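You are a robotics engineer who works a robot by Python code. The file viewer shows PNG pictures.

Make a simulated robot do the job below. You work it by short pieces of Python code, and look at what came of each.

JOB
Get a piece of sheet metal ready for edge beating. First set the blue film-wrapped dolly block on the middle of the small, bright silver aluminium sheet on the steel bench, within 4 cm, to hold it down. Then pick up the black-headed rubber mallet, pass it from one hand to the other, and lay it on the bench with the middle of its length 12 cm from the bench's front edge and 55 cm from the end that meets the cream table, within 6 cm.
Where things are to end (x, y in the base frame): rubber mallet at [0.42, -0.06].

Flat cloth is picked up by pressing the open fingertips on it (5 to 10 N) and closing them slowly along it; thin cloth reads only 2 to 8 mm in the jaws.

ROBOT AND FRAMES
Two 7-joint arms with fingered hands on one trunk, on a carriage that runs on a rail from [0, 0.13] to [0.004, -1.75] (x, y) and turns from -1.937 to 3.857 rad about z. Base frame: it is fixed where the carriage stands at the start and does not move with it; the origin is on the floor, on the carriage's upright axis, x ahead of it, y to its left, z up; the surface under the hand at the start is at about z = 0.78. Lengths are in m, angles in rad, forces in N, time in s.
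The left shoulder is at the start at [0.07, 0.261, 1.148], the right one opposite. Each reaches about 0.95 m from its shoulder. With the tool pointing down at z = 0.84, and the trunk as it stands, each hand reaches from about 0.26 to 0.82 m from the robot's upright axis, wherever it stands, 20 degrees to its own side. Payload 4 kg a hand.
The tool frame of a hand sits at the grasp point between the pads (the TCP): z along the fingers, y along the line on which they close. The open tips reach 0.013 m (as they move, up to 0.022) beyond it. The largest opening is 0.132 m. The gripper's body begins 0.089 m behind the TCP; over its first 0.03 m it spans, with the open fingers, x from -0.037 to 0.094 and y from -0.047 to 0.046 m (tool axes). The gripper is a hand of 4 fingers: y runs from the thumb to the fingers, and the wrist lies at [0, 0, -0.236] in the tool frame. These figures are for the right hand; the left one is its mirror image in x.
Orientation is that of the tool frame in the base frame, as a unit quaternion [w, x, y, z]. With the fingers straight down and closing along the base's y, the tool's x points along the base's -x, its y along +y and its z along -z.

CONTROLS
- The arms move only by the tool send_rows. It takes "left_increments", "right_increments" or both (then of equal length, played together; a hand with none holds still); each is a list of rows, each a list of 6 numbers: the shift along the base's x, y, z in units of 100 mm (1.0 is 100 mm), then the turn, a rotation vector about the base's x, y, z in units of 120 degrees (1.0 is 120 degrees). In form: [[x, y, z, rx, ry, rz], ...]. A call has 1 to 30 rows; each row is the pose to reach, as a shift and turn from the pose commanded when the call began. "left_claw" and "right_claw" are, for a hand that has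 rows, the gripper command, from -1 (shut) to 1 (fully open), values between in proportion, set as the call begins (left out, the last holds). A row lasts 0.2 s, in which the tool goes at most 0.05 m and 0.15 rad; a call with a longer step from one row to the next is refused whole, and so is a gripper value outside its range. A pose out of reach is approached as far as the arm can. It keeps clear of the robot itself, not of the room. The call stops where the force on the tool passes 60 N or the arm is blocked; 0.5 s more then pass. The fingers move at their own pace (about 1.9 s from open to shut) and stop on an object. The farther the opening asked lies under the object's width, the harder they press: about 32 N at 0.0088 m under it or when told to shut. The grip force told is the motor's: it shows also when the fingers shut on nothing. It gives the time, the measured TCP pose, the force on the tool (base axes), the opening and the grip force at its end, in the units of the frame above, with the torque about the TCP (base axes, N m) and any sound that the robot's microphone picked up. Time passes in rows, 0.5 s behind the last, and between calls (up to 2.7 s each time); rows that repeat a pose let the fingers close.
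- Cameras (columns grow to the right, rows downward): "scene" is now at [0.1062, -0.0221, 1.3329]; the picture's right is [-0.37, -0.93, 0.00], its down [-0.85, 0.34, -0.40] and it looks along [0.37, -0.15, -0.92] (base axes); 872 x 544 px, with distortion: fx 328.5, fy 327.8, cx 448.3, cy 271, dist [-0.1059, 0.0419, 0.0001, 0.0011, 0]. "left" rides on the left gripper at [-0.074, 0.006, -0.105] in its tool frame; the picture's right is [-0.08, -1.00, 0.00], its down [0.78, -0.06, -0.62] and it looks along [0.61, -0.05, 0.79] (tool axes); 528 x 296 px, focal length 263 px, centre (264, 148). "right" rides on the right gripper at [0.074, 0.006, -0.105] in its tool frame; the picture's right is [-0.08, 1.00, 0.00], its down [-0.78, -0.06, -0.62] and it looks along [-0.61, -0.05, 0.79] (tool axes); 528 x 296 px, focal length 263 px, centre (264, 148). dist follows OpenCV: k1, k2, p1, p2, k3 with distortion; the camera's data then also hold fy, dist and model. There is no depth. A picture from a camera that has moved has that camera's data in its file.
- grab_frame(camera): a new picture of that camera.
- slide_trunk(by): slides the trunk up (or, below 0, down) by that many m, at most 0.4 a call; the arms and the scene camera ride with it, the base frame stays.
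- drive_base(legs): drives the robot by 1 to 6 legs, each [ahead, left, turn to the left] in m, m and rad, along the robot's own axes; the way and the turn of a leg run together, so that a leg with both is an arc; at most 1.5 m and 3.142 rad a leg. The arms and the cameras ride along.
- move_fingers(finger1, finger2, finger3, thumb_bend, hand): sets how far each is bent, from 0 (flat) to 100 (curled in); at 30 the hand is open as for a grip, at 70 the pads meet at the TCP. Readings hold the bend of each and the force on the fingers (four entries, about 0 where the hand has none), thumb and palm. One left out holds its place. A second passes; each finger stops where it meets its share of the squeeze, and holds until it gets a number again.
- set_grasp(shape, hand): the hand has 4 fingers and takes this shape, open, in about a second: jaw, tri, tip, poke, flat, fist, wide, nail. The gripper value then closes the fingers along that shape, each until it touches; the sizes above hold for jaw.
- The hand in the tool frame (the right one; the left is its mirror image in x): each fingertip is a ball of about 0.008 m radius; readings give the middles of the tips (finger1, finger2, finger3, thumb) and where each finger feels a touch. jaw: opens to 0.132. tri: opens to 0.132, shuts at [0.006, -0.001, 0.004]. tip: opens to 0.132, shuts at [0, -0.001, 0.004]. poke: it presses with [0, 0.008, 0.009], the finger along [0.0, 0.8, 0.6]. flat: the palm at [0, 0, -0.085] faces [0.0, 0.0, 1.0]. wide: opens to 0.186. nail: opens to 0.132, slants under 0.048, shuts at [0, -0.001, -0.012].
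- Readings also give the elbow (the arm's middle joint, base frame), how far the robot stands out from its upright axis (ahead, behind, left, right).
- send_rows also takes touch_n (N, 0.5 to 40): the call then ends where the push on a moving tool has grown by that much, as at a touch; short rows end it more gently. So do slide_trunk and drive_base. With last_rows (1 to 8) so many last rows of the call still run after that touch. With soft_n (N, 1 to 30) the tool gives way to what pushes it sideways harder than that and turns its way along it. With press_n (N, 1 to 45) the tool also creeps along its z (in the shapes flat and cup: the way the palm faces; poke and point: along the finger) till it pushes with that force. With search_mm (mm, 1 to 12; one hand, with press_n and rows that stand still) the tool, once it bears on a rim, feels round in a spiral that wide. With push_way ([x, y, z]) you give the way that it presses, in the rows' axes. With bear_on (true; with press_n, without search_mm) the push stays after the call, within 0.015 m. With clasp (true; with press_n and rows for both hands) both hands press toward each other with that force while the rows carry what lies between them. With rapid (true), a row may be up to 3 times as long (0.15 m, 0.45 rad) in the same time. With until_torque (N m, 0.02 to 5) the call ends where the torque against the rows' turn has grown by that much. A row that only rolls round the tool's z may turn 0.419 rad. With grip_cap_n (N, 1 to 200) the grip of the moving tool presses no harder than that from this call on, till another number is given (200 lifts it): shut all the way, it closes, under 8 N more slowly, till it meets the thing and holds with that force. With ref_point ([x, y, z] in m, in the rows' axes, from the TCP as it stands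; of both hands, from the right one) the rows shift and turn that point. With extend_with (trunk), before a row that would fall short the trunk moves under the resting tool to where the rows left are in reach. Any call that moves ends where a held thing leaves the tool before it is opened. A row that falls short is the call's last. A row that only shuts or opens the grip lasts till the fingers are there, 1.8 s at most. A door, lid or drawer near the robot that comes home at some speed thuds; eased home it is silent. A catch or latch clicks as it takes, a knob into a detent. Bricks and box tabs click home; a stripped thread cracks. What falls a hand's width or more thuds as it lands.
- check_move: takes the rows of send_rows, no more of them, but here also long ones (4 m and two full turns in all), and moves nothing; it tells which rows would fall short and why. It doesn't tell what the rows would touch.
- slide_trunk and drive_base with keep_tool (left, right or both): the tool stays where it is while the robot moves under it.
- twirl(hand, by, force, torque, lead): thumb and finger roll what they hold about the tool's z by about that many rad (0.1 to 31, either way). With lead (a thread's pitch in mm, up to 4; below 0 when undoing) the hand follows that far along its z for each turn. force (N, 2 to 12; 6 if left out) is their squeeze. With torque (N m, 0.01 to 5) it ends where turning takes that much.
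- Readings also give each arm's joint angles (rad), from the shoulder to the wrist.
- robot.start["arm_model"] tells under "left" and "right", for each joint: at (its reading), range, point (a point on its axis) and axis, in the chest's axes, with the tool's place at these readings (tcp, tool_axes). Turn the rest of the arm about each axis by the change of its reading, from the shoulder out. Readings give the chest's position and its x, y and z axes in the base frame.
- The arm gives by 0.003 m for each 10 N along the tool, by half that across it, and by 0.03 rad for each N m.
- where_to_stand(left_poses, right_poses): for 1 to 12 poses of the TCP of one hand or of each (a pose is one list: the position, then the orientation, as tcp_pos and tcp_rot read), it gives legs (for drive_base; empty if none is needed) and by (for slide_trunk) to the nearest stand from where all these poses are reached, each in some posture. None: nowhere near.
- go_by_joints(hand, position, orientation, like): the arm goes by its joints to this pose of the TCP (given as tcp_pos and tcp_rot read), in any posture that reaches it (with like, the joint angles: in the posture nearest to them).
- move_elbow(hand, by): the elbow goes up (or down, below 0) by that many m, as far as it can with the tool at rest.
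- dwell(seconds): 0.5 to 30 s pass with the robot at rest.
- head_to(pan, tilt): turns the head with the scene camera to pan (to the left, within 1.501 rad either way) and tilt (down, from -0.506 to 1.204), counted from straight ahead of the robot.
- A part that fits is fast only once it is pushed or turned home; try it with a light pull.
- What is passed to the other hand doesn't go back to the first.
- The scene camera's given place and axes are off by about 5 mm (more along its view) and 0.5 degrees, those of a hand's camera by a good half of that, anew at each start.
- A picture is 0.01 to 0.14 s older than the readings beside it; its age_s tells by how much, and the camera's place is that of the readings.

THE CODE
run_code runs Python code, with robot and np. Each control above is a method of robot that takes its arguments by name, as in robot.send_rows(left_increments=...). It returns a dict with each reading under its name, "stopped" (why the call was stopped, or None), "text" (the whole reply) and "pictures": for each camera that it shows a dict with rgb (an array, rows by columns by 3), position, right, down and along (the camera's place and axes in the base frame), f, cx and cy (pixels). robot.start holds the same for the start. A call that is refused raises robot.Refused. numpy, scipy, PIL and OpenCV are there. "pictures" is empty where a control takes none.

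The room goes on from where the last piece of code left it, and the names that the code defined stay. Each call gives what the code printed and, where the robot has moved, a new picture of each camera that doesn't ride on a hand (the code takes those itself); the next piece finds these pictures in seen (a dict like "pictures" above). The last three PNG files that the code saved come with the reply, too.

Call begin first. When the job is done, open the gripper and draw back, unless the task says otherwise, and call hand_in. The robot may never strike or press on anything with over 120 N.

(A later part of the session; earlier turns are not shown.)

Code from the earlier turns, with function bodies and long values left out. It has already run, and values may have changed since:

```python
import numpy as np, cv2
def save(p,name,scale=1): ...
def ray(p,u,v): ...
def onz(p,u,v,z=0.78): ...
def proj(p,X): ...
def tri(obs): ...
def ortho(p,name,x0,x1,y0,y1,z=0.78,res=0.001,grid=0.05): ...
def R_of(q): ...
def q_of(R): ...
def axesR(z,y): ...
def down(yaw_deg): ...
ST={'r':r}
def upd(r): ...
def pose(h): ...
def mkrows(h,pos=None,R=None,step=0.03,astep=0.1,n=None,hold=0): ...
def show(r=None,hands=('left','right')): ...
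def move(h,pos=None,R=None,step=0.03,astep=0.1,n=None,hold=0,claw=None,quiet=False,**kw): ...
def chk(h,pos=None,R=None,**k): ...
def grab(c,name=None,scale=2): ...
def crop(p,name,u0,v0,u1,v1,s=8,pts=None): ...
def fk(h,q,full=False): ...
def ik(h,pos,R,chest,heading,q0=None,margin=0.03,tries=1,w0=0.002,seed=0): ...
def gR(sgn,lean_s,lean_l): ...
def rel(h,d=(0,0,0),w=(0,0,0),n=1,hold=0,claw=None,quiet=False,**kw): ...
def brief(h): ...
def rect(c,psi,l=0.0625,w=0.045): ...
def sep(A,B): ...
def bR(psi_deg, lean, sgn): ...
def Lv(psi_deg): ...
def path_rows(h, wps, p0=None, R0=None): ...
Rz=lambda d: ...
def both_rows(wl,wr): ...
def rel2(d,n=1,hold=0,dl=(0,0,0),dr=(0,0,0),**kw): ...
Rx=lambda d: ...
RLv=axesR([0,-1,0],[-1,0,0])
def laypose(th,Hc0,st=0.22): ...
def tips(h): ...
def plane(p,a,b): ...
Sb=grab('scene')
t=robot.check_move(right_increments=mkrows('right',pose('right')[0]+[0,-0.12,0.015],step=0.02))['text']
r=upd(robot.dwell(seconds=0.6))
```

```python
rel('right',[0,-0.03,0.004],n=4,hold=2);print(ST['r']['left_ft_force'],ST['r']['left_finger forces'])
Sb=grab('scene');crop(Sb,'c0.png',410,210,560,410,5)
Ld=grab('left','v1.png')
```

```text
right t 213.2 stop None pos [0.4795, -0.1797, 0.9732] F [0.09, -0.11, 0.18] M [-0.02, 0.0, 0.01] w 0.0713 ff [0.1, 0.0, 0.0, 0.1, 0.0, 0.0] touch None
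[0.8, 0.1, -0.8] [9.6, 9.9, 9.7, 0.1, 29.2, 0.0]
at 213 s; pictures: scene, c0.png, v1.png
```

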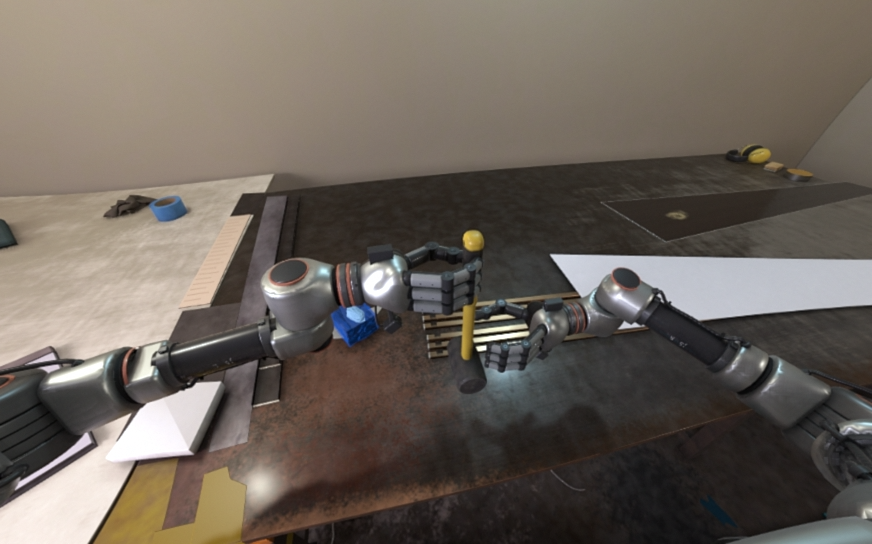

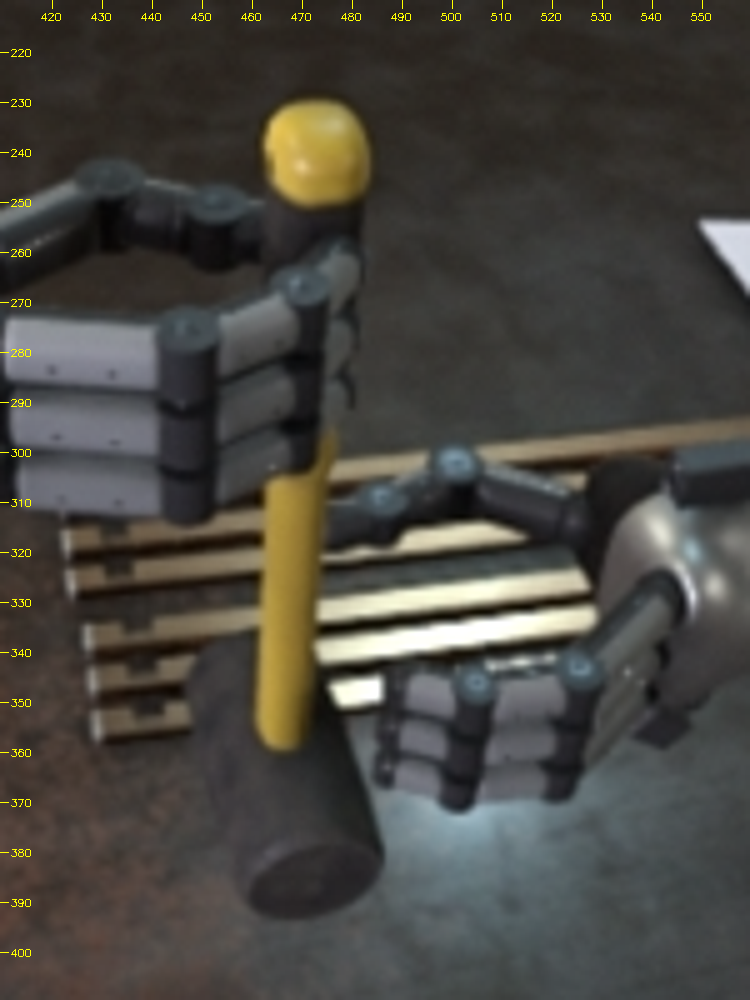

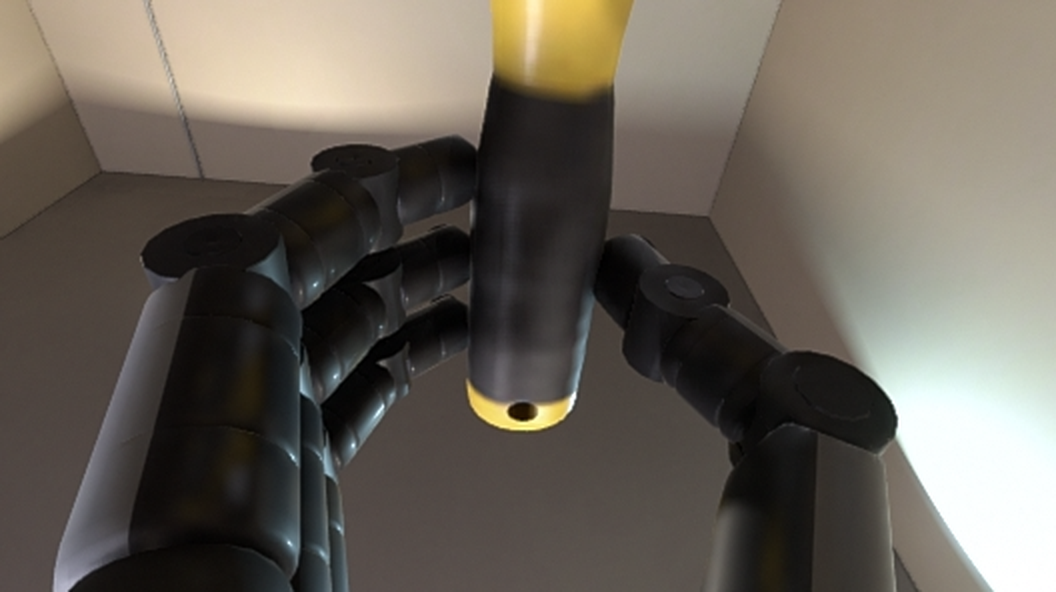

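```python
rel('right',[0,-0.10,0.03],n=6,hold=1)
r=upd(robot.dwell(seconds=0.8));brief('left')
a=dict(right_increments=path_rows('right',[([0.50,-0.42,1.05],down(150),18)]))
t=robot.check_move(**a)['text'];print(t)
if 'every row' in t: r=upd(robot.send_rows(**a,right_claw=1));show()
```

```text
right t 214.8 stop None pos [0.479, -0.28, 1.0034] F [-0.9, 0.0, -0.2] M [0.0, -0.02, -0.01] w 0.0718 ff [0.0, 0.0, 0.0, 0.0, 0.1, 0.1] touch None
left t 215.6 stop None pos [0.4784, -0.1428, 1.1325] F [-0.1, -0.03, -0.55] M [0.03, -0.02, -0.01] w 0.0286 ff [9.9, 9.8, 9.9, 0.0, 29.6, 0.0] touch [[-0.0218, 0.0133, 0.0059], [0.0001, 0.0127, 0.0049], [0.0226, 0.0137, 0.0048], [-0.0009, -0.0192, 0.0039]]
every row is in reach
right fingertips at the last pose, as now bent (base frame): [[0.451, -0.418, 1.045], [0.462, -0.398, 1.045], [0.474, -0.378, 1.045], [0.539, -0.442, 1.046]]
t 219.6 stopped None base [-0.0007, -0.0147, -0.006] chest [0.001, -0.0152, 1.1972]
  left pos [0.4789, -0.1427, 1.1325] rot [0.501, 0.502, -0.498, 0.499] F [-0.3, 0.0, 1.1] M [0.0, 0.03, -0.03] w 0.0286 gf 31.8
     ff [10.1, 9.7, 9.8, 0.1, 29.6, 0.0] bend [64.0, 64.0, 64.0, 60.0] q [1.194, 0.55, -1.487, 1.929, -0.356, 0.199, 0.023] elb [0.3842, 0.4104, 1.0763]
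  right pos [0.5019, -0.4189, 1.0511] rot [0.0, -0.499, 0.867, -0.001] F [0.2, 0.4, 1.5] M [-0.01, 0.01, 0.04] w 0.1319 gf 0.0
     ff [0.0, 0.0, 0.1, 0.1, 0.0, 0.1] bend [30.0, 30.0, 30.0, 30.0] q [1.227, 1.133, -0.876, 2.103, 1.641, -1.972, -1.688] elb [0.2403, -0.606, 1.1559]
  >> left_touch: [[-0.0219, 0.0129, 0.0055], [0.0, 0.0131, 0.0048], [0.023, 0.0143, 0.005], [0.0003, -0.0188, 0.0035]]
at 220 s; pictures: scene
```

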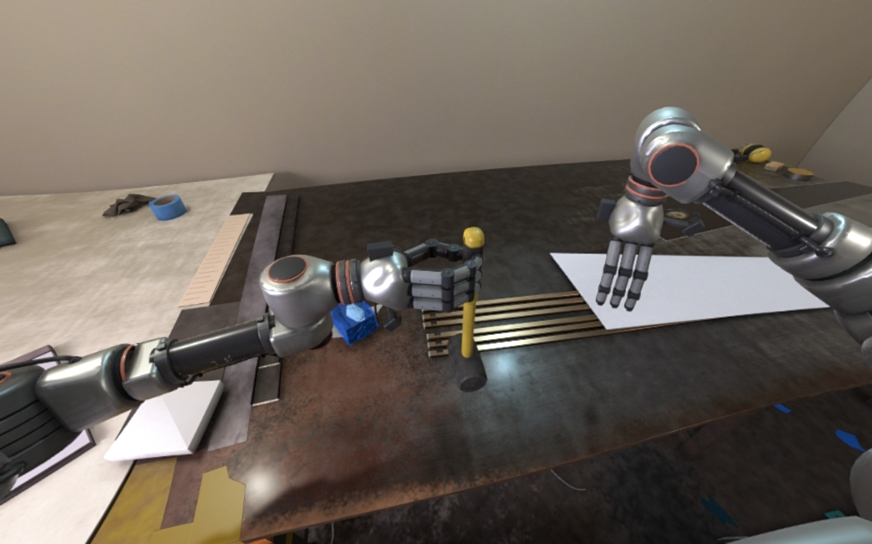

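```python
r=upd(robot.drive_base(legs=[[0,-0.17,0]],keep_tool='left'));show()
r=upd(robot.head_to(pan=0.3,tilt=0.8))
ST_=0.2297
def laypose(th,Hc0):
    t=np.radians(th);u=np.array([0,-np.sin(t),np.cos(t)]);R=Rx(th)*RLv
    Hc=Hc0+np.array([0,-0.028*t,0]);return Hc+ST_*u-R.apply([0,-0.003,0.004]),R
Hc0=np.array([0.42,0.1135,0.808])
p_above=laypose(0,Hc0)[0]+[0,0,0.02]
wl=[(p_above+[0,0,0.04],RLv,10),(p_above,RLv,3)]+[(*laypose(th,Hc0),2) for th in (0,15,30,45,60,75,93)]
t=robot.check_move(left_increments=path_rows('left',wl))['text'];print(t)
if 'every row' in t:
    r=upd(robot.send_rows(left_increments=path_rows('left',[(p_above+[0,0,0.04],RLv,16),(p_above,RLv,5),(p_above,RLv,3)])));show(r,('left',));print(p_above,r['left_mean force'])
Sb=grab('scene','h0.png',2)
Ld=grab('left','v1.png')
```

```text
t 223.5 stopped None base [0.001, -0.1867, -0.009] chest [0.0005, -0.1847, 1.1981]
  left pos [0.4772, -0.1427, 1.1325] rot [0.503, 0.501, -0.5, 0.496] F [-0.3, -0.3, 0.5] M [0.01, 0.02, 0.01] w 0.0286 gf 32.2
     ff [9.9, 9.7, 9.8, 0.0, 29.5, 0.1] bend [64.0, 64.0, 64.0, 60.0] q [1.052, 0.969, -1.312, 2.035, -0.29, 0.536, -0.045] elb [0.2817, 0.3634, 1.087]
  right pos [0.5012, -0.5902, 1.05] rot [0.001, -0.499, 0.867, 0.0] F [-0.1, -0.2, -0.3] M [-0.01, -0.01, -0.02] w 0.1319 gf 0.1
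     ff [0.0, 0.2, 0.0, 0.0, 0.0, 0.0] bend [30.0, 30.0, 30.0, 30.0] q [1.225, 1.131, -0.874, 2.105, 1.641, -1.972, -1.688] elb [0.2441, -0.7755, 1.1563]
  >> left_touch: [[-0.0217, 0.013, 0.0043], [0.0, 0.0126, 0.0047], [0.0228, 0.0142, 0.0052], [0.0001, -0.0186, 0.0023]]
every row is in reach
left fingertips at the last pose, as now bent (base frame): [[0.399, -0.138, 0.797], [0.398, -0.161, 0.796], [0.398, -0.184, 0.794], [0.443, -0.161, 0.798]]
t 230.1 stopped None base [0.001, -0.1867, -0.009] chest [0.0005, -0.1842, 1.1981]
  left pos [0.4166, 0.119, 1.0564] rot [-0.5, -0.5, 0.502, -0.498] F [0.4, 0.4, 0.5] M [-0.02, 0.03, 0.03] w 0.0286 gf 32.2
     ff [10.6, 9.4, 9.9, 0.0, 29.8, 0.0] bend [64.0, 64.0, 64.0, 60.0] q [0.641, 1.527, -1.187, 1.897, -0.019, 1.197, -0.539] elb [0.1075, 0.4456, 1.168]
  >> left_touch: [[-0.0222, 0.0119, 0.0053], [0.0004, 0.0132, 0.0048], [0.0228, 0.0127, 0.0058], [-0.0001, -0.0202, 0.0029]]
[0.417  0.1175 1.0577] [-0.2, 0.14, -0.21]
at 230 s; pictures: scene, h0.png, v1.png
```

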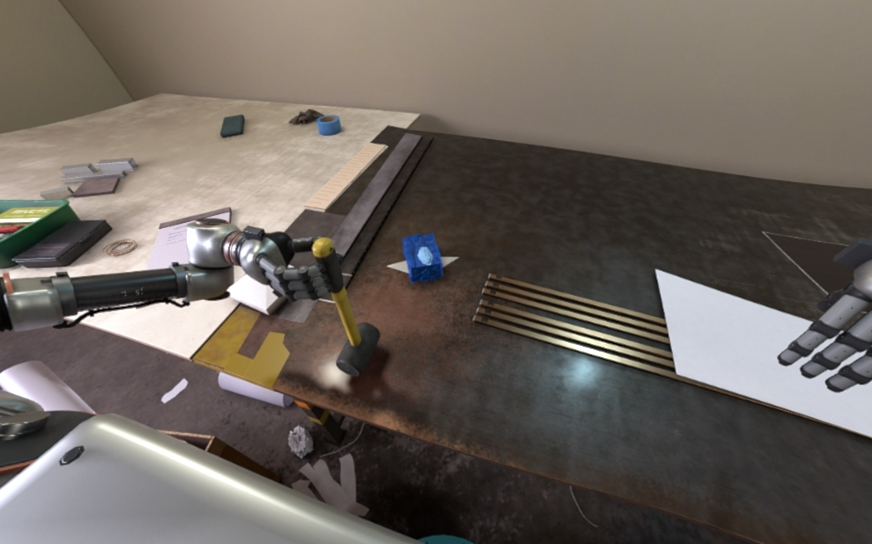

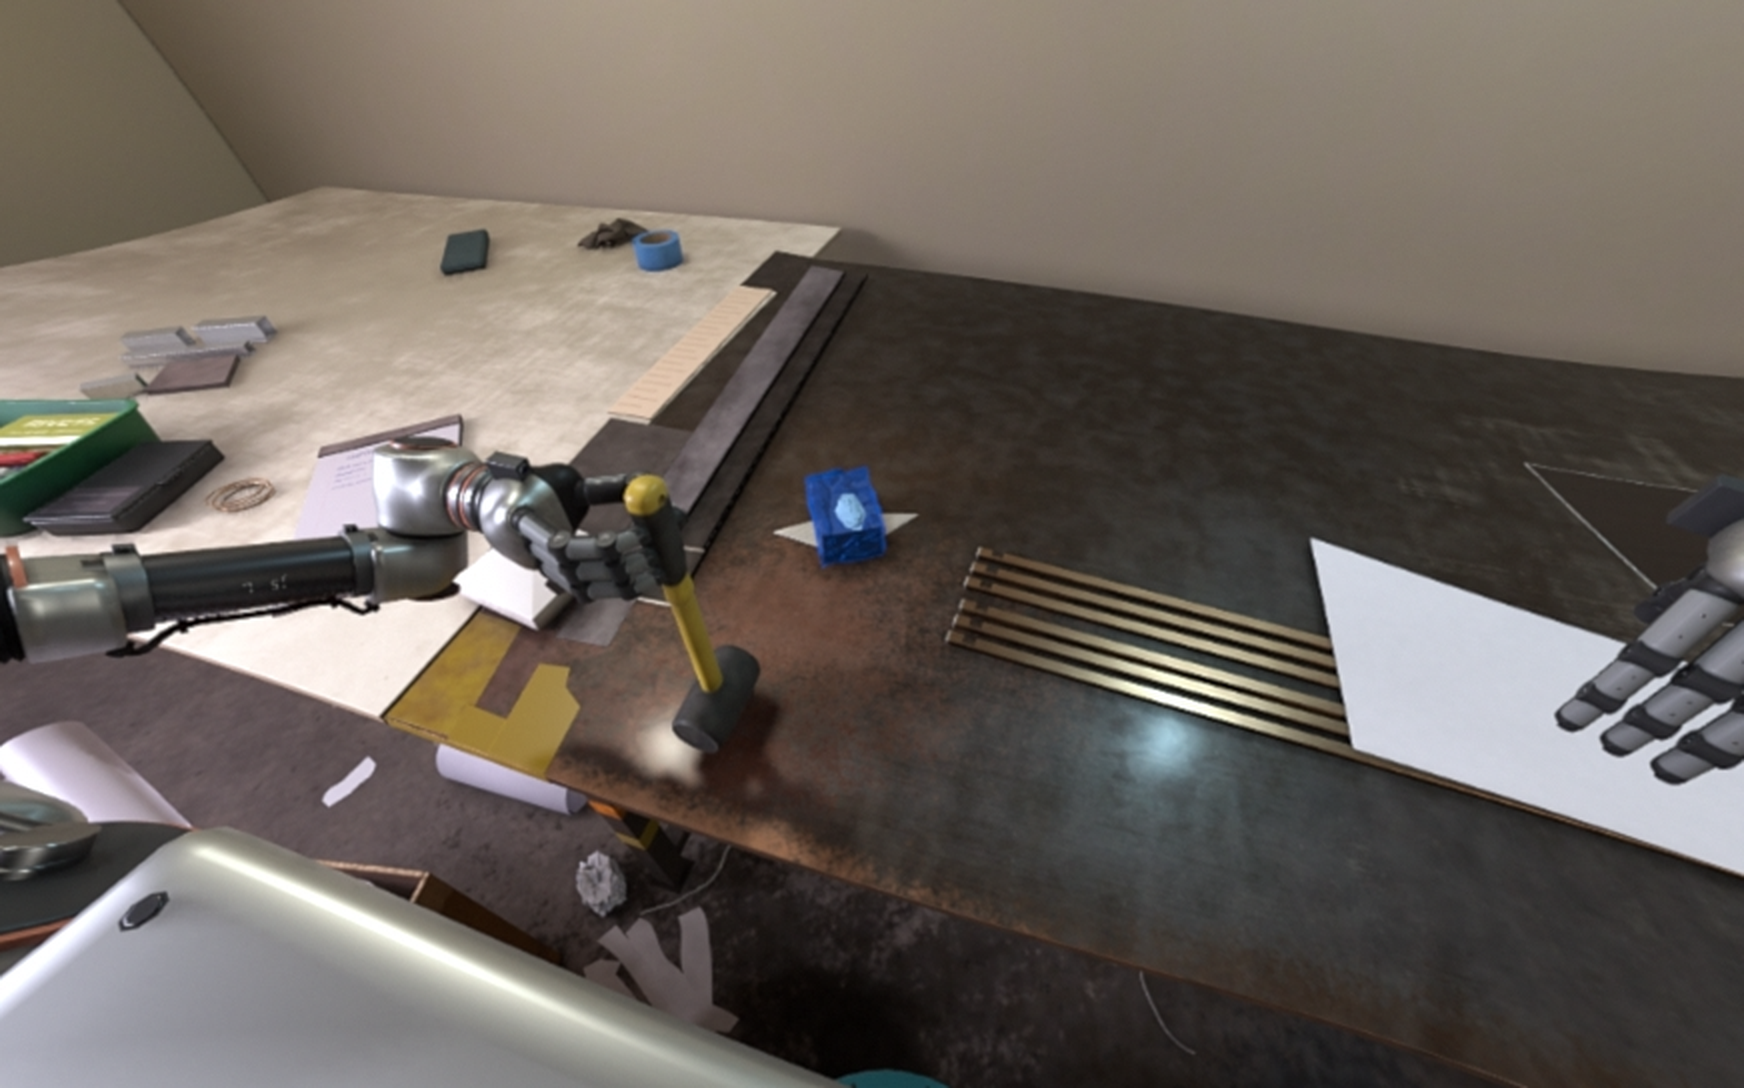

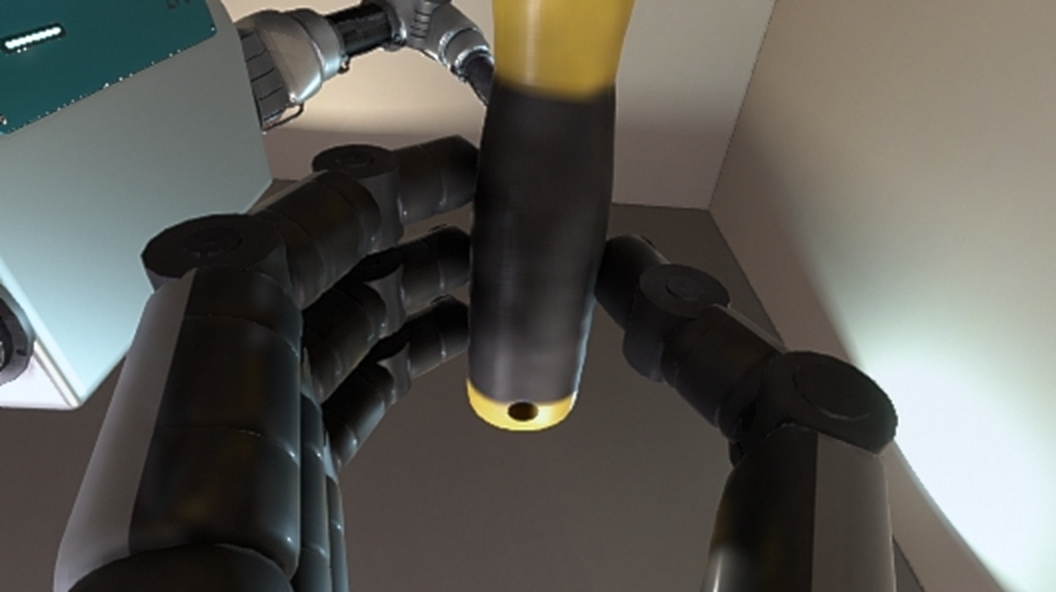

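```python
r=rel('left',[0,0,-0.014],n=8,hold=2,touch_n=3)
for k in range(5):
    if r['stopped'] or r.get('left_mean force',r['left_ft_force'])[2]>1.5: break
    r=rel('left',[0,0,-0.0015],n=1,hold=3)
Ld=grab('left','v1.png')
Sb=grab('scene');crop(Sb,'c0.png',290,220,420,400,5)
```

```text
left t 232.3 stop None pos [0.4168, 0.1179, 1.0447] F [-0.08, 0.28, -0.24] M [-0.01, 0.04, 0.01] w 0.0286 ff [10.7, 9.4, 9.8, 0.1, 29.9, 0.1] touch [[-0.0218, 0.0122, 0.0044], [-0.0002, 0.0128, 0.005], [0.0228, 0.0128, 0.0051], [0.0, -0.0206, 0.0027]]
left t 233.9 stop None pos [0.4163, 0.1175, 1.0444] F [0.37, 0.09, 0.4] M [-0.01, 0.02, -0.02] w 0.0286 ff [10.4, 9.3, 9.6, 0.0, 30.0, 0.0] touch [[-0.0221, 0.0123, 0.0043], [0.001, 0.0134, 0.0049], [0.023, 0.0135, 0.0046], [-0.0002, -0.0199, 0.0029]]
left t 235.0 stop None pos [0.416, 0.1161, 1.0446] F [0.74, -0.01, 7.45] M [-0.02, 0.07, 0.01] w 0.0286 ff [10.5, 9.4, 9.4, 0.1, 30.0, 0.0] touch [[-0.0226, 0.0116, 0.0057], [0.0, 0.0125, 0.0048], [0.0226, 0.0128, 0.0049], [0.0004, -0.0203, 0.0036]]
at 235 s; pictures: scene, v1.png, c0.png
```

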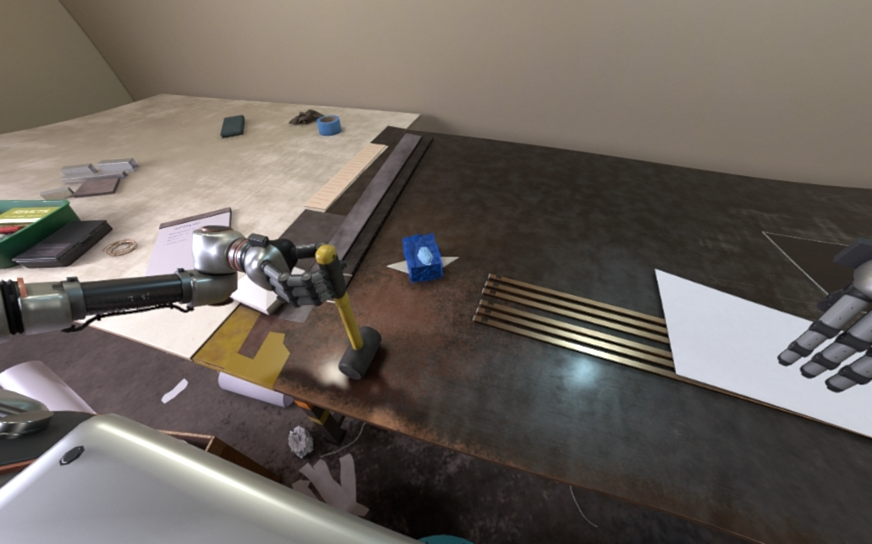

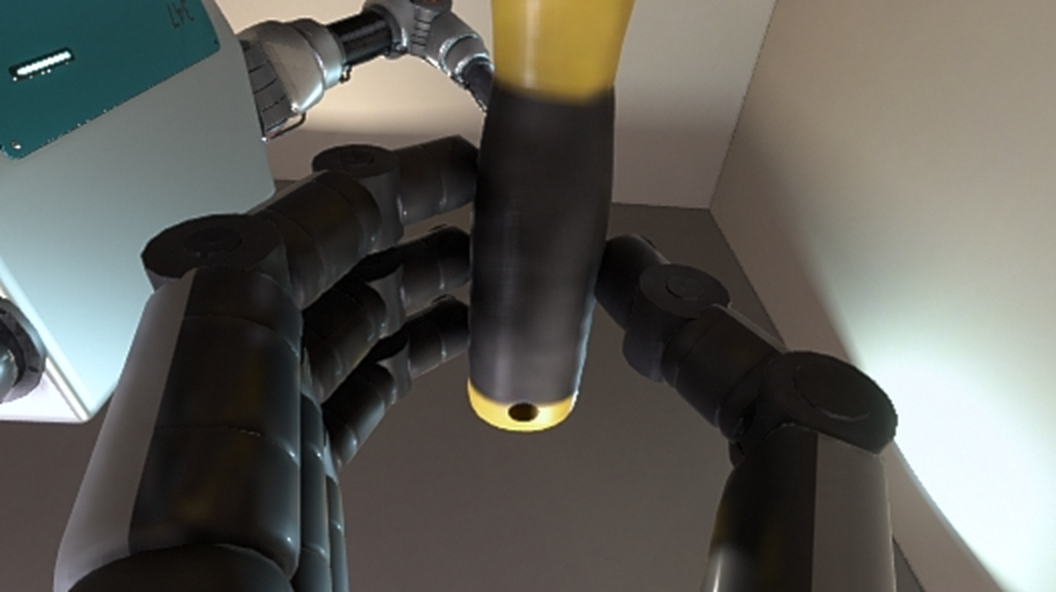

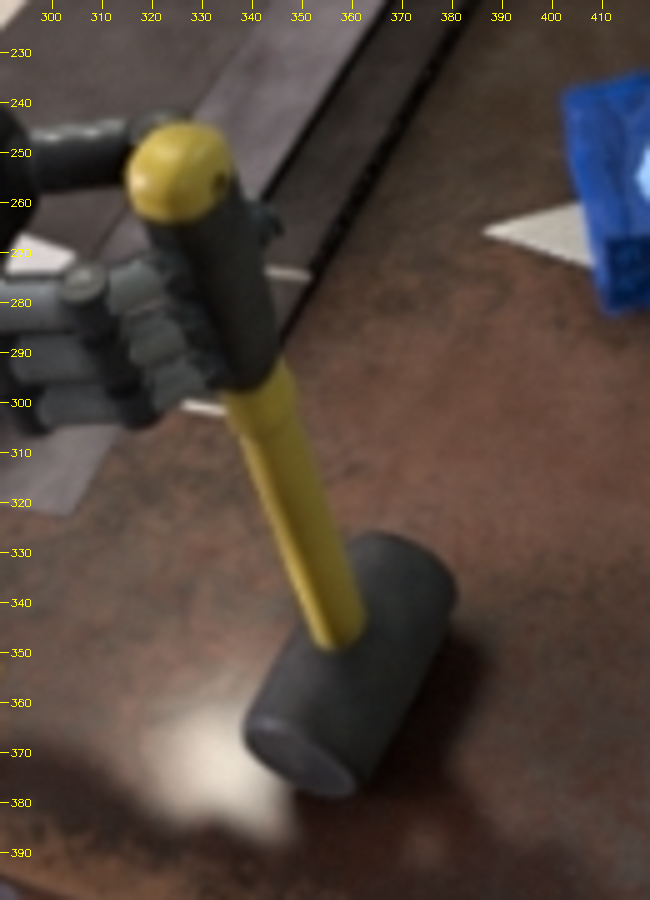

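```python
ST_=0.2335;rh=0.030
def lp(th):
    t=np.radians(th);u=np.array([0,-np.sin(t),np.cos(t)]);R=Rx(th)*RLv
    return np.array([0,-rh*t,0])+ST_*u-R.apply([0,-0.003,0.004])
def layrows(t0,t1,n,extra=(0,0,0),hold=2):
    rows=[]
    for i in range(1,n+1):
        th=t0+(t1-t0)*i/n
        rows.append(list(map(float,np.r_[(lp(th)-lp(t0)+np.array(extra)*min(1,i/3))/0.1,(th-t0)/120,0,0])))
    return rows+[rows[-1]]*hold
r=upd(robot.send_rows(left_increments=layrows(0,25,10,extra=(0,0,0.0005))));brief('left')
if r['stopped'] is None and abs(r['left_mean force'][2])<15:
    r=upd(robot.send_rows(left_increments=layrows(25,55,11)));brief('left');show(r,('left',))
Ld=grab('left','v1.png')
```

```text
left t 237.5 stop None pos [0.4156, 0.0053, 1.0217] F [0.41, -1.31, 2.58] M [0.01, 0.06, 0.03] w 0.0286 ff [11.4, 9.4, 9.6, 0.0, 30.8, 0.0] touch [[-0.0218, 0.0123, 0.0044], [0.0006, 0.013, 0.0048], [0.0228, 0.013, 0.0056], [-0.0005, -0.0192, 0.0024]]
left t 240.1 stop None pos [0.417, -0.103, 0.9454] F [-0.31, 0.12, -0.13] M [0.07, 0.06, 0.0] w 0.0286 ff [11.4, 9.4, 9.8, 0.0, 30.5, 0.1] touch [[-0.0221, 0.012, 0.0052], [0.0003, 0.0128, 0.0054], [0.0227, 0.0133, 0.0054], [0.0, -0.0199, 0.0027]]
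t 240.1 stopped None base [0.001, -0.1867, -0.009] chest [0.0008, -0.1866, 1.1962]
  left pos [0.417, -0.103, 0.9454] rot [-0.215, -0.673, 0.675, -0.212] F [0.3, 0.3, -0.4] M [0.07, 0.06, 0.0] w 0.0286 gf 32.1
     ff [11.4, 9.4, 9.8, 0.0, 30.5, 0.1] bend [64.0, 64.0, 64.0, 59.0] q [1.292, 0.913, -1.457, 2.082, -1.494, 1.002, 1.082] elb [0.3163, 0.3518, 1.1318]
  >> left_touch: [[-0.0221, 0.012, 0.0052], [0.0003, 0.0128, 0.0054], [0.0227, 0.0133, 0.0054], [0.0, -0.0199, 0.0027]]
at 240 s; pictures: scene, v1.png
```

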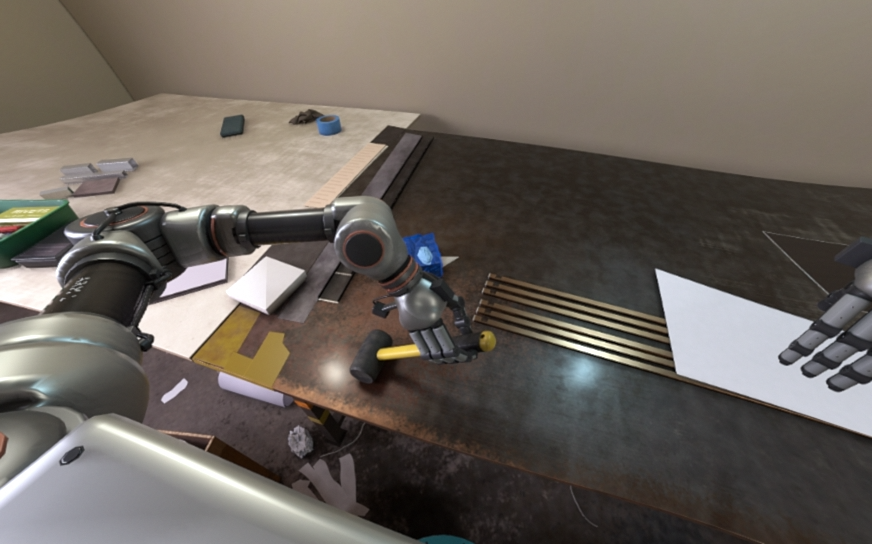

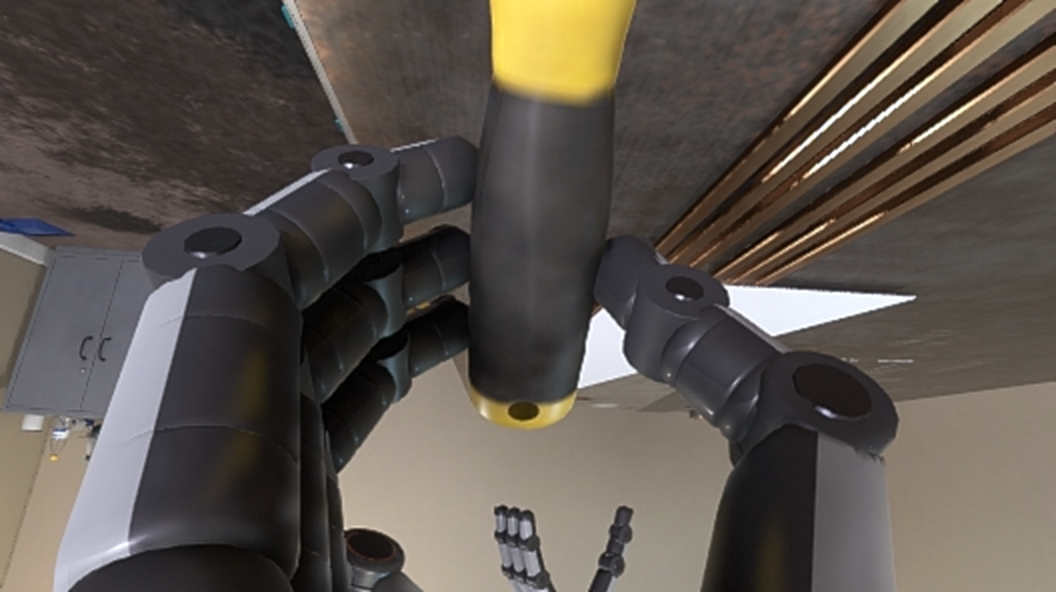

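```python
r=upd(robot.send_rows(left_increments=layrows(55,88,15)));brief('left')
th=88
for k in range(7):
    if r['stopped'] or r['left_tcp_pos'][2]<0.7995: break
    F0=r['left_mean force'][2]
    r=upd(robot.send_rows(left_increments=layrows(th,th+1,2,hold=3)));th+=1;print(th);brief('left')
    if r['left_mean force'][2]>5.5: break
Ld=grab('left','v1.png')
Sb=grab('scene');crop(Sb,'c0.png',330,280,530,430,5)
```

```text
left t 243.6 stop None pos [0.4165, -0.1652, 0.8191] F [-0.06, 1.21, 0.24] M [0.0, 0.04, 0.0] w 0.0286 ff [11.0, 9.4, 10.2, 0.1, 30.5, 0.1] touch [[-0.0226, 0.0119, 0.0048], [0.0001, 0.0131, 0.005], [0.0233, 0.0129, 0.0045], [0.0, -0.0203, 0.0019]]
89
left t 244.7 stop None pos [0.4163, -0.1674, 0.8161] F [0.06, 0.78, -0.14] M [0.03, 0.07, -0.01] w 0.0286 ff [11.2, 9.3, 10.1, 0.1, 30.5, 0.0] touch [[-0.0216, 0.0121, 0.0054], [0.0007, 0.0134, 0.0046], [0.0231, 0.0127, 0.0052], [-0.0001, -0.0199, 0.0025]]
90
left t 245.8 stop None pos [0.4172, -0.1664, 0.8118] F [-0.21, 0.64, 0.13] M [-0.01, 0.1, 0.05] w 0.0286 ff [11.2, 9.4, 10.0, 0.1, 30.6, 0.1] touch [[-0.0217, 0.0125, 0.0052], [0.0002, 0.0129, 0.0055], [0.0223, 0.0135, 0.005], [-0.0001, -0.0197, 0.0026]]
91
left t 246.9 stop None pos [0.4171, -0.1683, 0.8073] F [-0.12, 0.3, -0.13] M [0.01, 0.1, 0.02] w 0.0286 ff [11.2, 9.3, 10.1, 0.0, 30.5, 0.0] touch [[-0.022, 0.0112, 0.0053], [0.0003, 0.0126, 0.0052], [0.0228, 0.0127, 0.0055], [-0.0003, -0.0202, 0.0034]]
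92
left t 248.0 stop None pos [0.415, -0.166, 0.8026] F [-0.25, -0.02, 0.17] M [0.01, 0.09, 0.01] w 0.0286 ff [11.0, 9.4, 10.3, 0.0, 30.6, 0.0] touch [[-0.022, 0.0121, 0.0049], [0.0004, 0.0131, 0.0054], [0.0221, 0.0127, 0.0051], [0.0005, -0.0203, 0.0027]]
93
left t 249.1 stop None pos [0.416, -0.168, 0.7995] F [0.21, 1.08, -0.29] M [0.0, 0.08, 0.0] w 0.0286 ff [11.2, 9.3, 10.1, 0.0, 30.5, 0.1] touch [[-0.0224, 0.0123, 0.0045], [-0.0002, 0.0135, 0.006], [0.0229, 0.0135, 0.005], [0.0001, -0.0197, 0.0037]]
94
left t 250.2 stop None pos [0.4187, -0.1684, 0.7991] F [1.25, 2.14, 7.28] M [-0.07, 0.02, -0.03] w 0.0287 ff [10.8, 9.7, 11.0, 0.0, 32.5, 0.0] touch [[-0.0224, 0.0121, 0.0049], [-0.0003, 0.0133, 0.0046], [0.0229, 0.0134, 0.0057], [0.0003, -0.0202, 0.0028]]
at 250 s; pictures: scene, v1.png, c0.png
```

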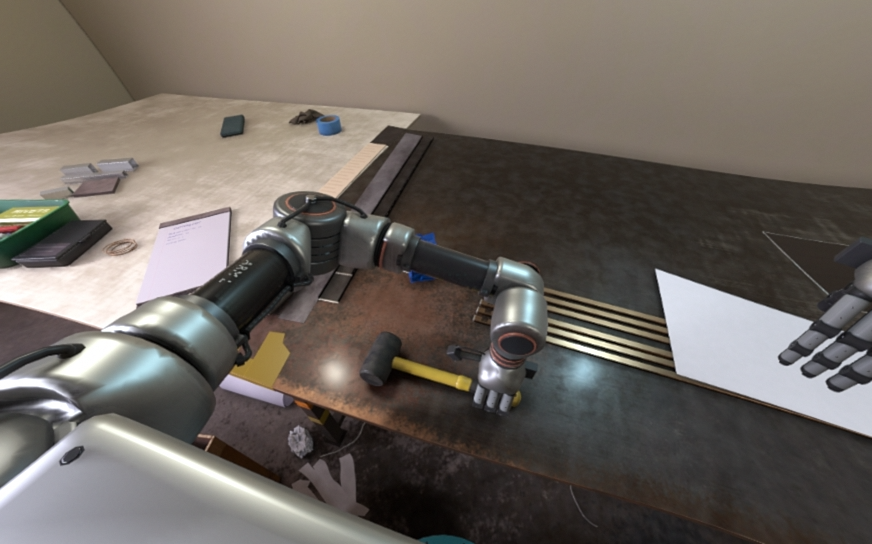

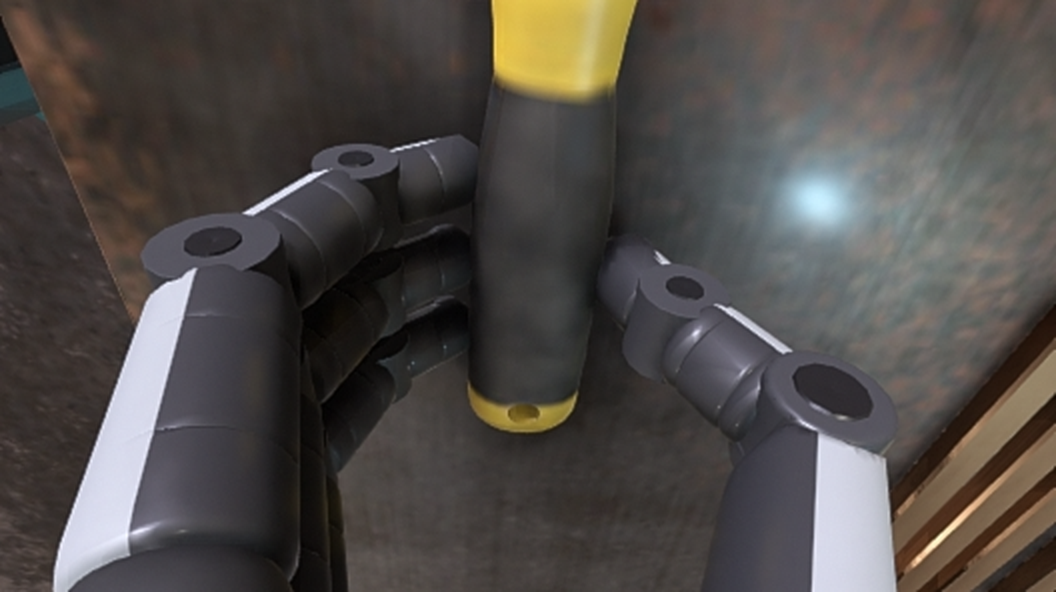

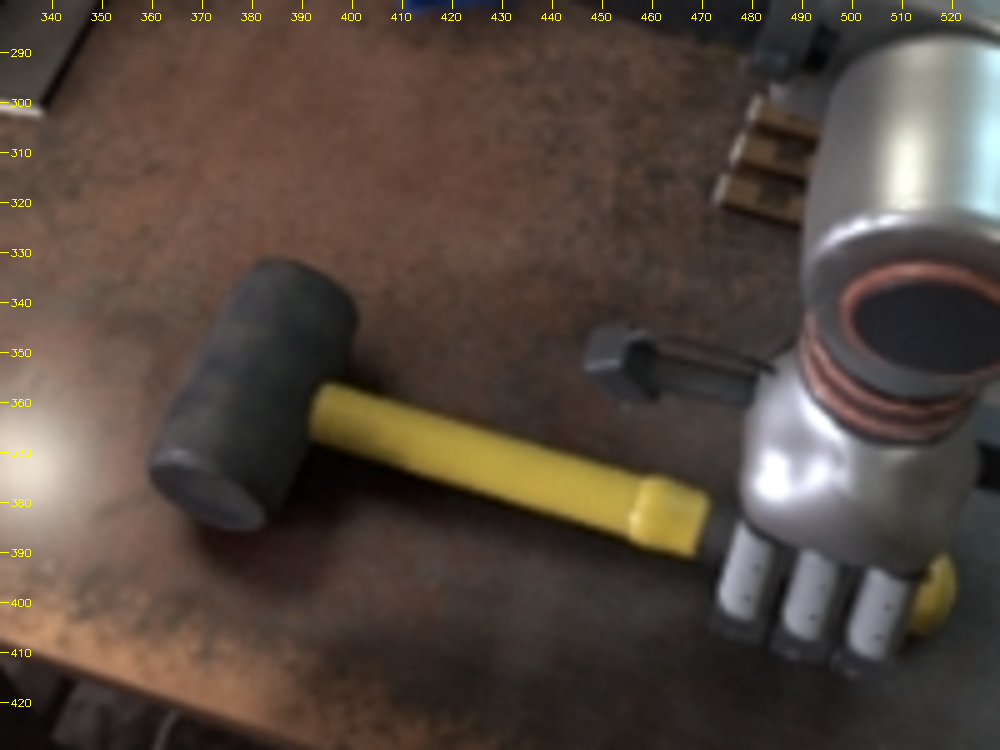

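```python
rel('left',[0,0,0.002],n=1,hold=2)
rel('left',n=6,claw=0.2)
rel('left',[0,0,0.12],n=7)
move('left',[0.52,0.22,1.08],down(150),claw=1,hold=1)
r=upd(robot.head_to(pan=0.25,tilt=0.85))
F1=grab('scene','h0.png',2)
ortho(F1,'o0.png',0.25,0.85,-0.35,0.55,res=0.0008,z=0.803)
```

```text
left t 250.9 stop None pos [0.4188, -0.1682, 0.7993] F [0.3, 0.75, 3.25] M [-0.07, 0.05, -0.07] w 0.0287 ff [10.9, 9.6, 11.0, 0.1, 31.7, 0.0] touch [[-0.0218, 0.0116, 0.0049], [-0.0002, 0.0135, 0.0048], [0.0234, 0.0126, 0.0058], [0.0002, -0.0202, 0.0029]]
left t 253.5 stop None pos [0.4166, -0.1686, 0.7981] F [0.08, 0.29, 0.81] M [-0.01, 0.02, -0.01] w 0.0781 ff [0.0, 0.0, 0.0, 0.0, 0.0, 0.1] touch None
left t 255.3 stop None pos [0.4167, -0.1686, 0.9173] F [-0.2, 0.5, 0.9] M [-0.02, 0.0, 0.02] w 0.0781 ff [0.0, 0.1, 0.0, 0.0, 0.0, 0.0] touch None
t 259.0 stopped None base [0.001, -0.1867, -0.009] chest [-0.0001, -0.1849, 1.1954]
  left pos [0.5191, 0.2191, 1.0811] rot [0.001, -0.499, 0.866, 0.001] F [0.1, 0.5, -0.7] M [0.01, -0.01, 0.02] w 0.132 gf 0.0
     ff [0.0, 0.0, 0.1, 0.1, 0.1, 0.0] bend [30.0, 30.0, 30.0, 27.0] q [1.772, 1.138, -1.506, 1.611, -1.477, 1.819, -0.031] elb [0.2525, 0.4007, 1.235]
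at 260 s; pictures: scene, h0.png, o0.png
```

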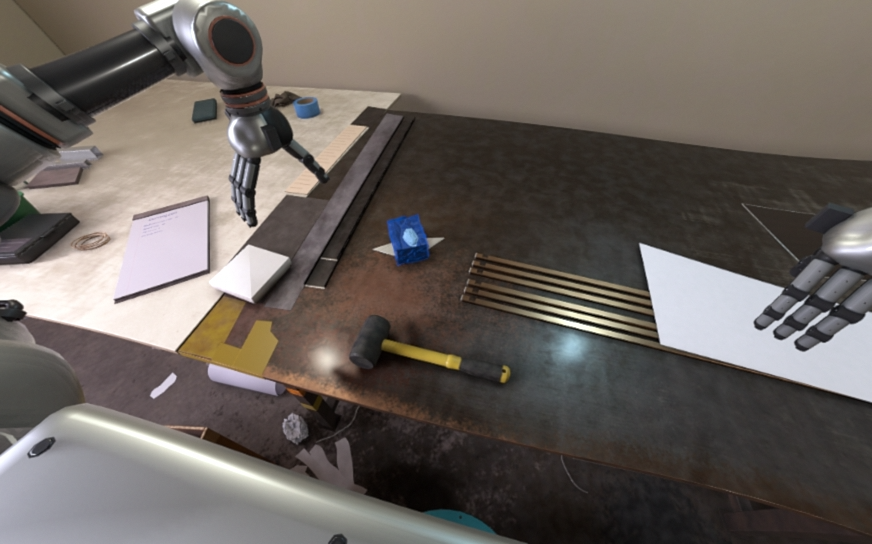

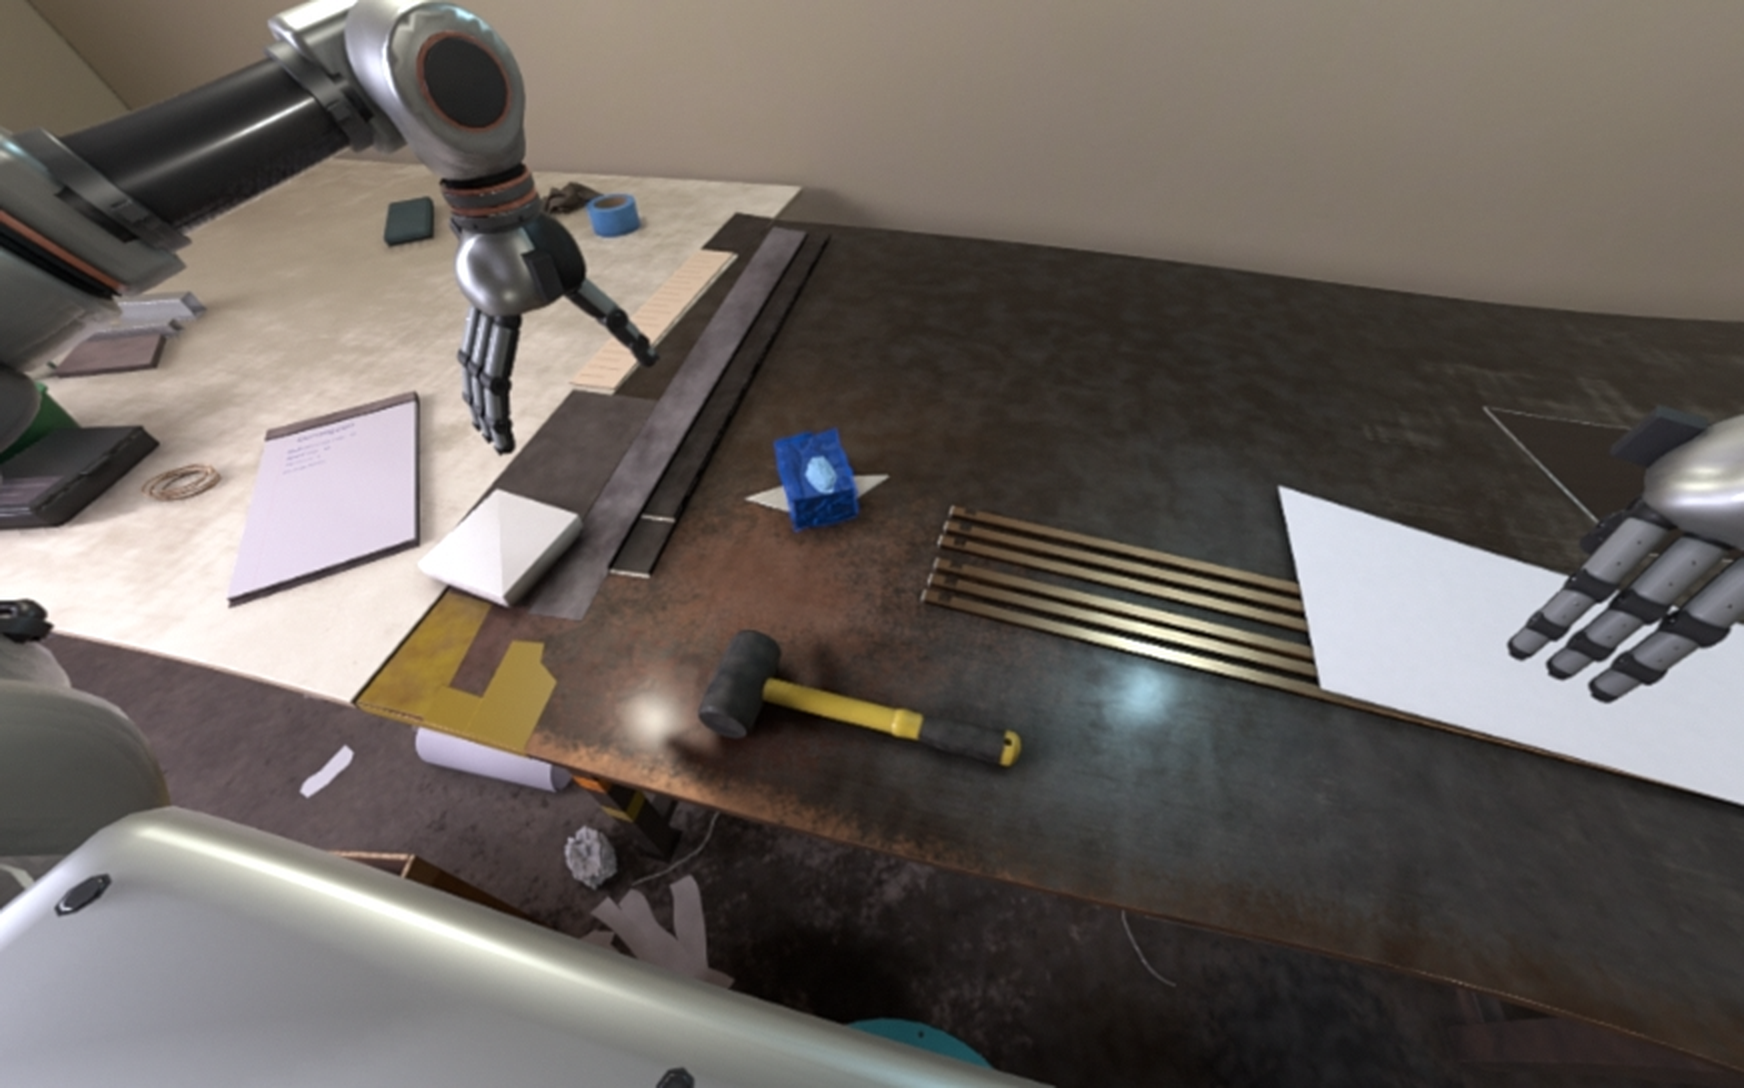

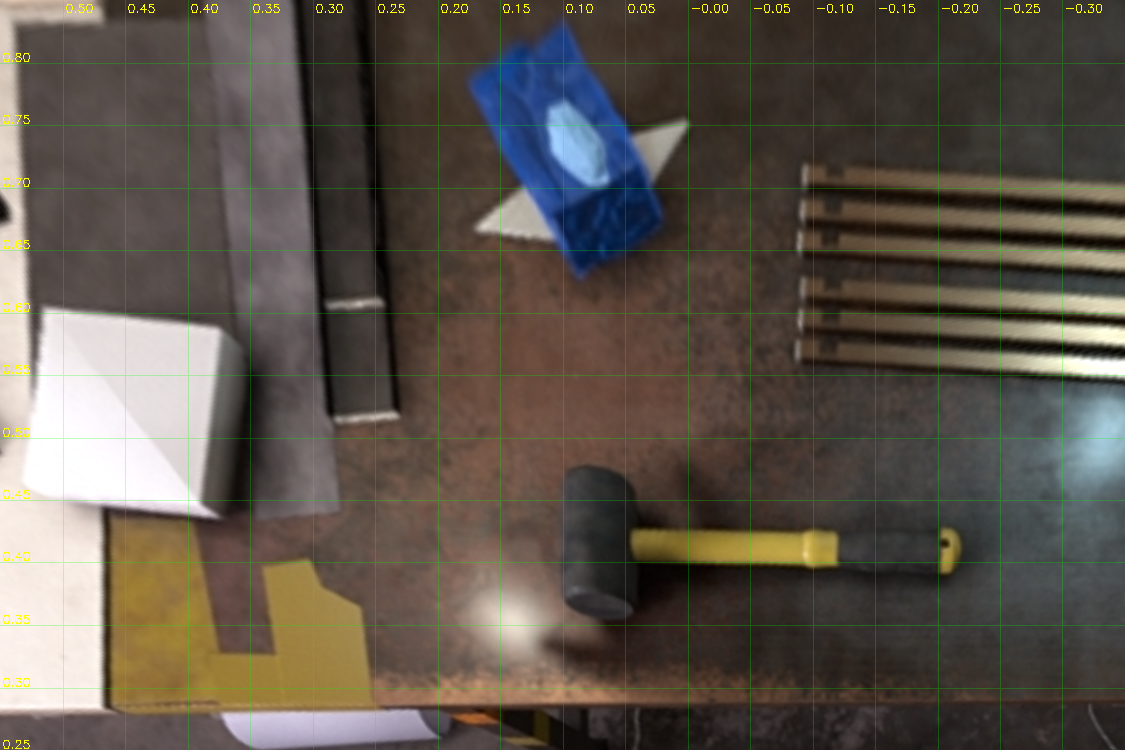

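```python
r=upd(robot.dwell(seconds=3))
F2=grab('scene')
A=onz(F2,714/2,680/2,0.81);B=onz(F2,1021/2,749/2,0.797);mid=(A+B)/2
print('crown',A.round(3),'butt',B.round(3),'middle',mid.round(3))
E=onz(F2,357/2,704/2,0.78);Fe=onz(F2,850/2,842/2,0.78);print('bench corner',E.round(3),'front edge',Fe.round(3),'from front',round(mid[0]-Fe[0],3),'from end',round(E[1]-mid[1],3))
ortho(F2,'o0.png',0.25,1.0,-0.7,0.6,res=0.001)
d=np.abs(cv2.GaussianBlur(F1['rgb'].astype(np.float32),(5,5),0)-cv2.GaussianBlur(F2['rgb'].astype(np.float32),(5,5),0)).max(2)
print('largest picture change at mallet/dolly',d[200:400,340:520].max())
```

```text
crown [0.406 0.095 0.81 ] butt [ 0.414 -0.22   0.797] middle [ 0.41  -0.063  0.804]
bench corner [0.289 0.481 0.78 ] front edge [ 0.294 -0.081  0.78 ] from front 0.116 from end 0.543
largest picture change at mallet/dolly 7.6757812
at 263 s; pictures: scene, o0.png
```

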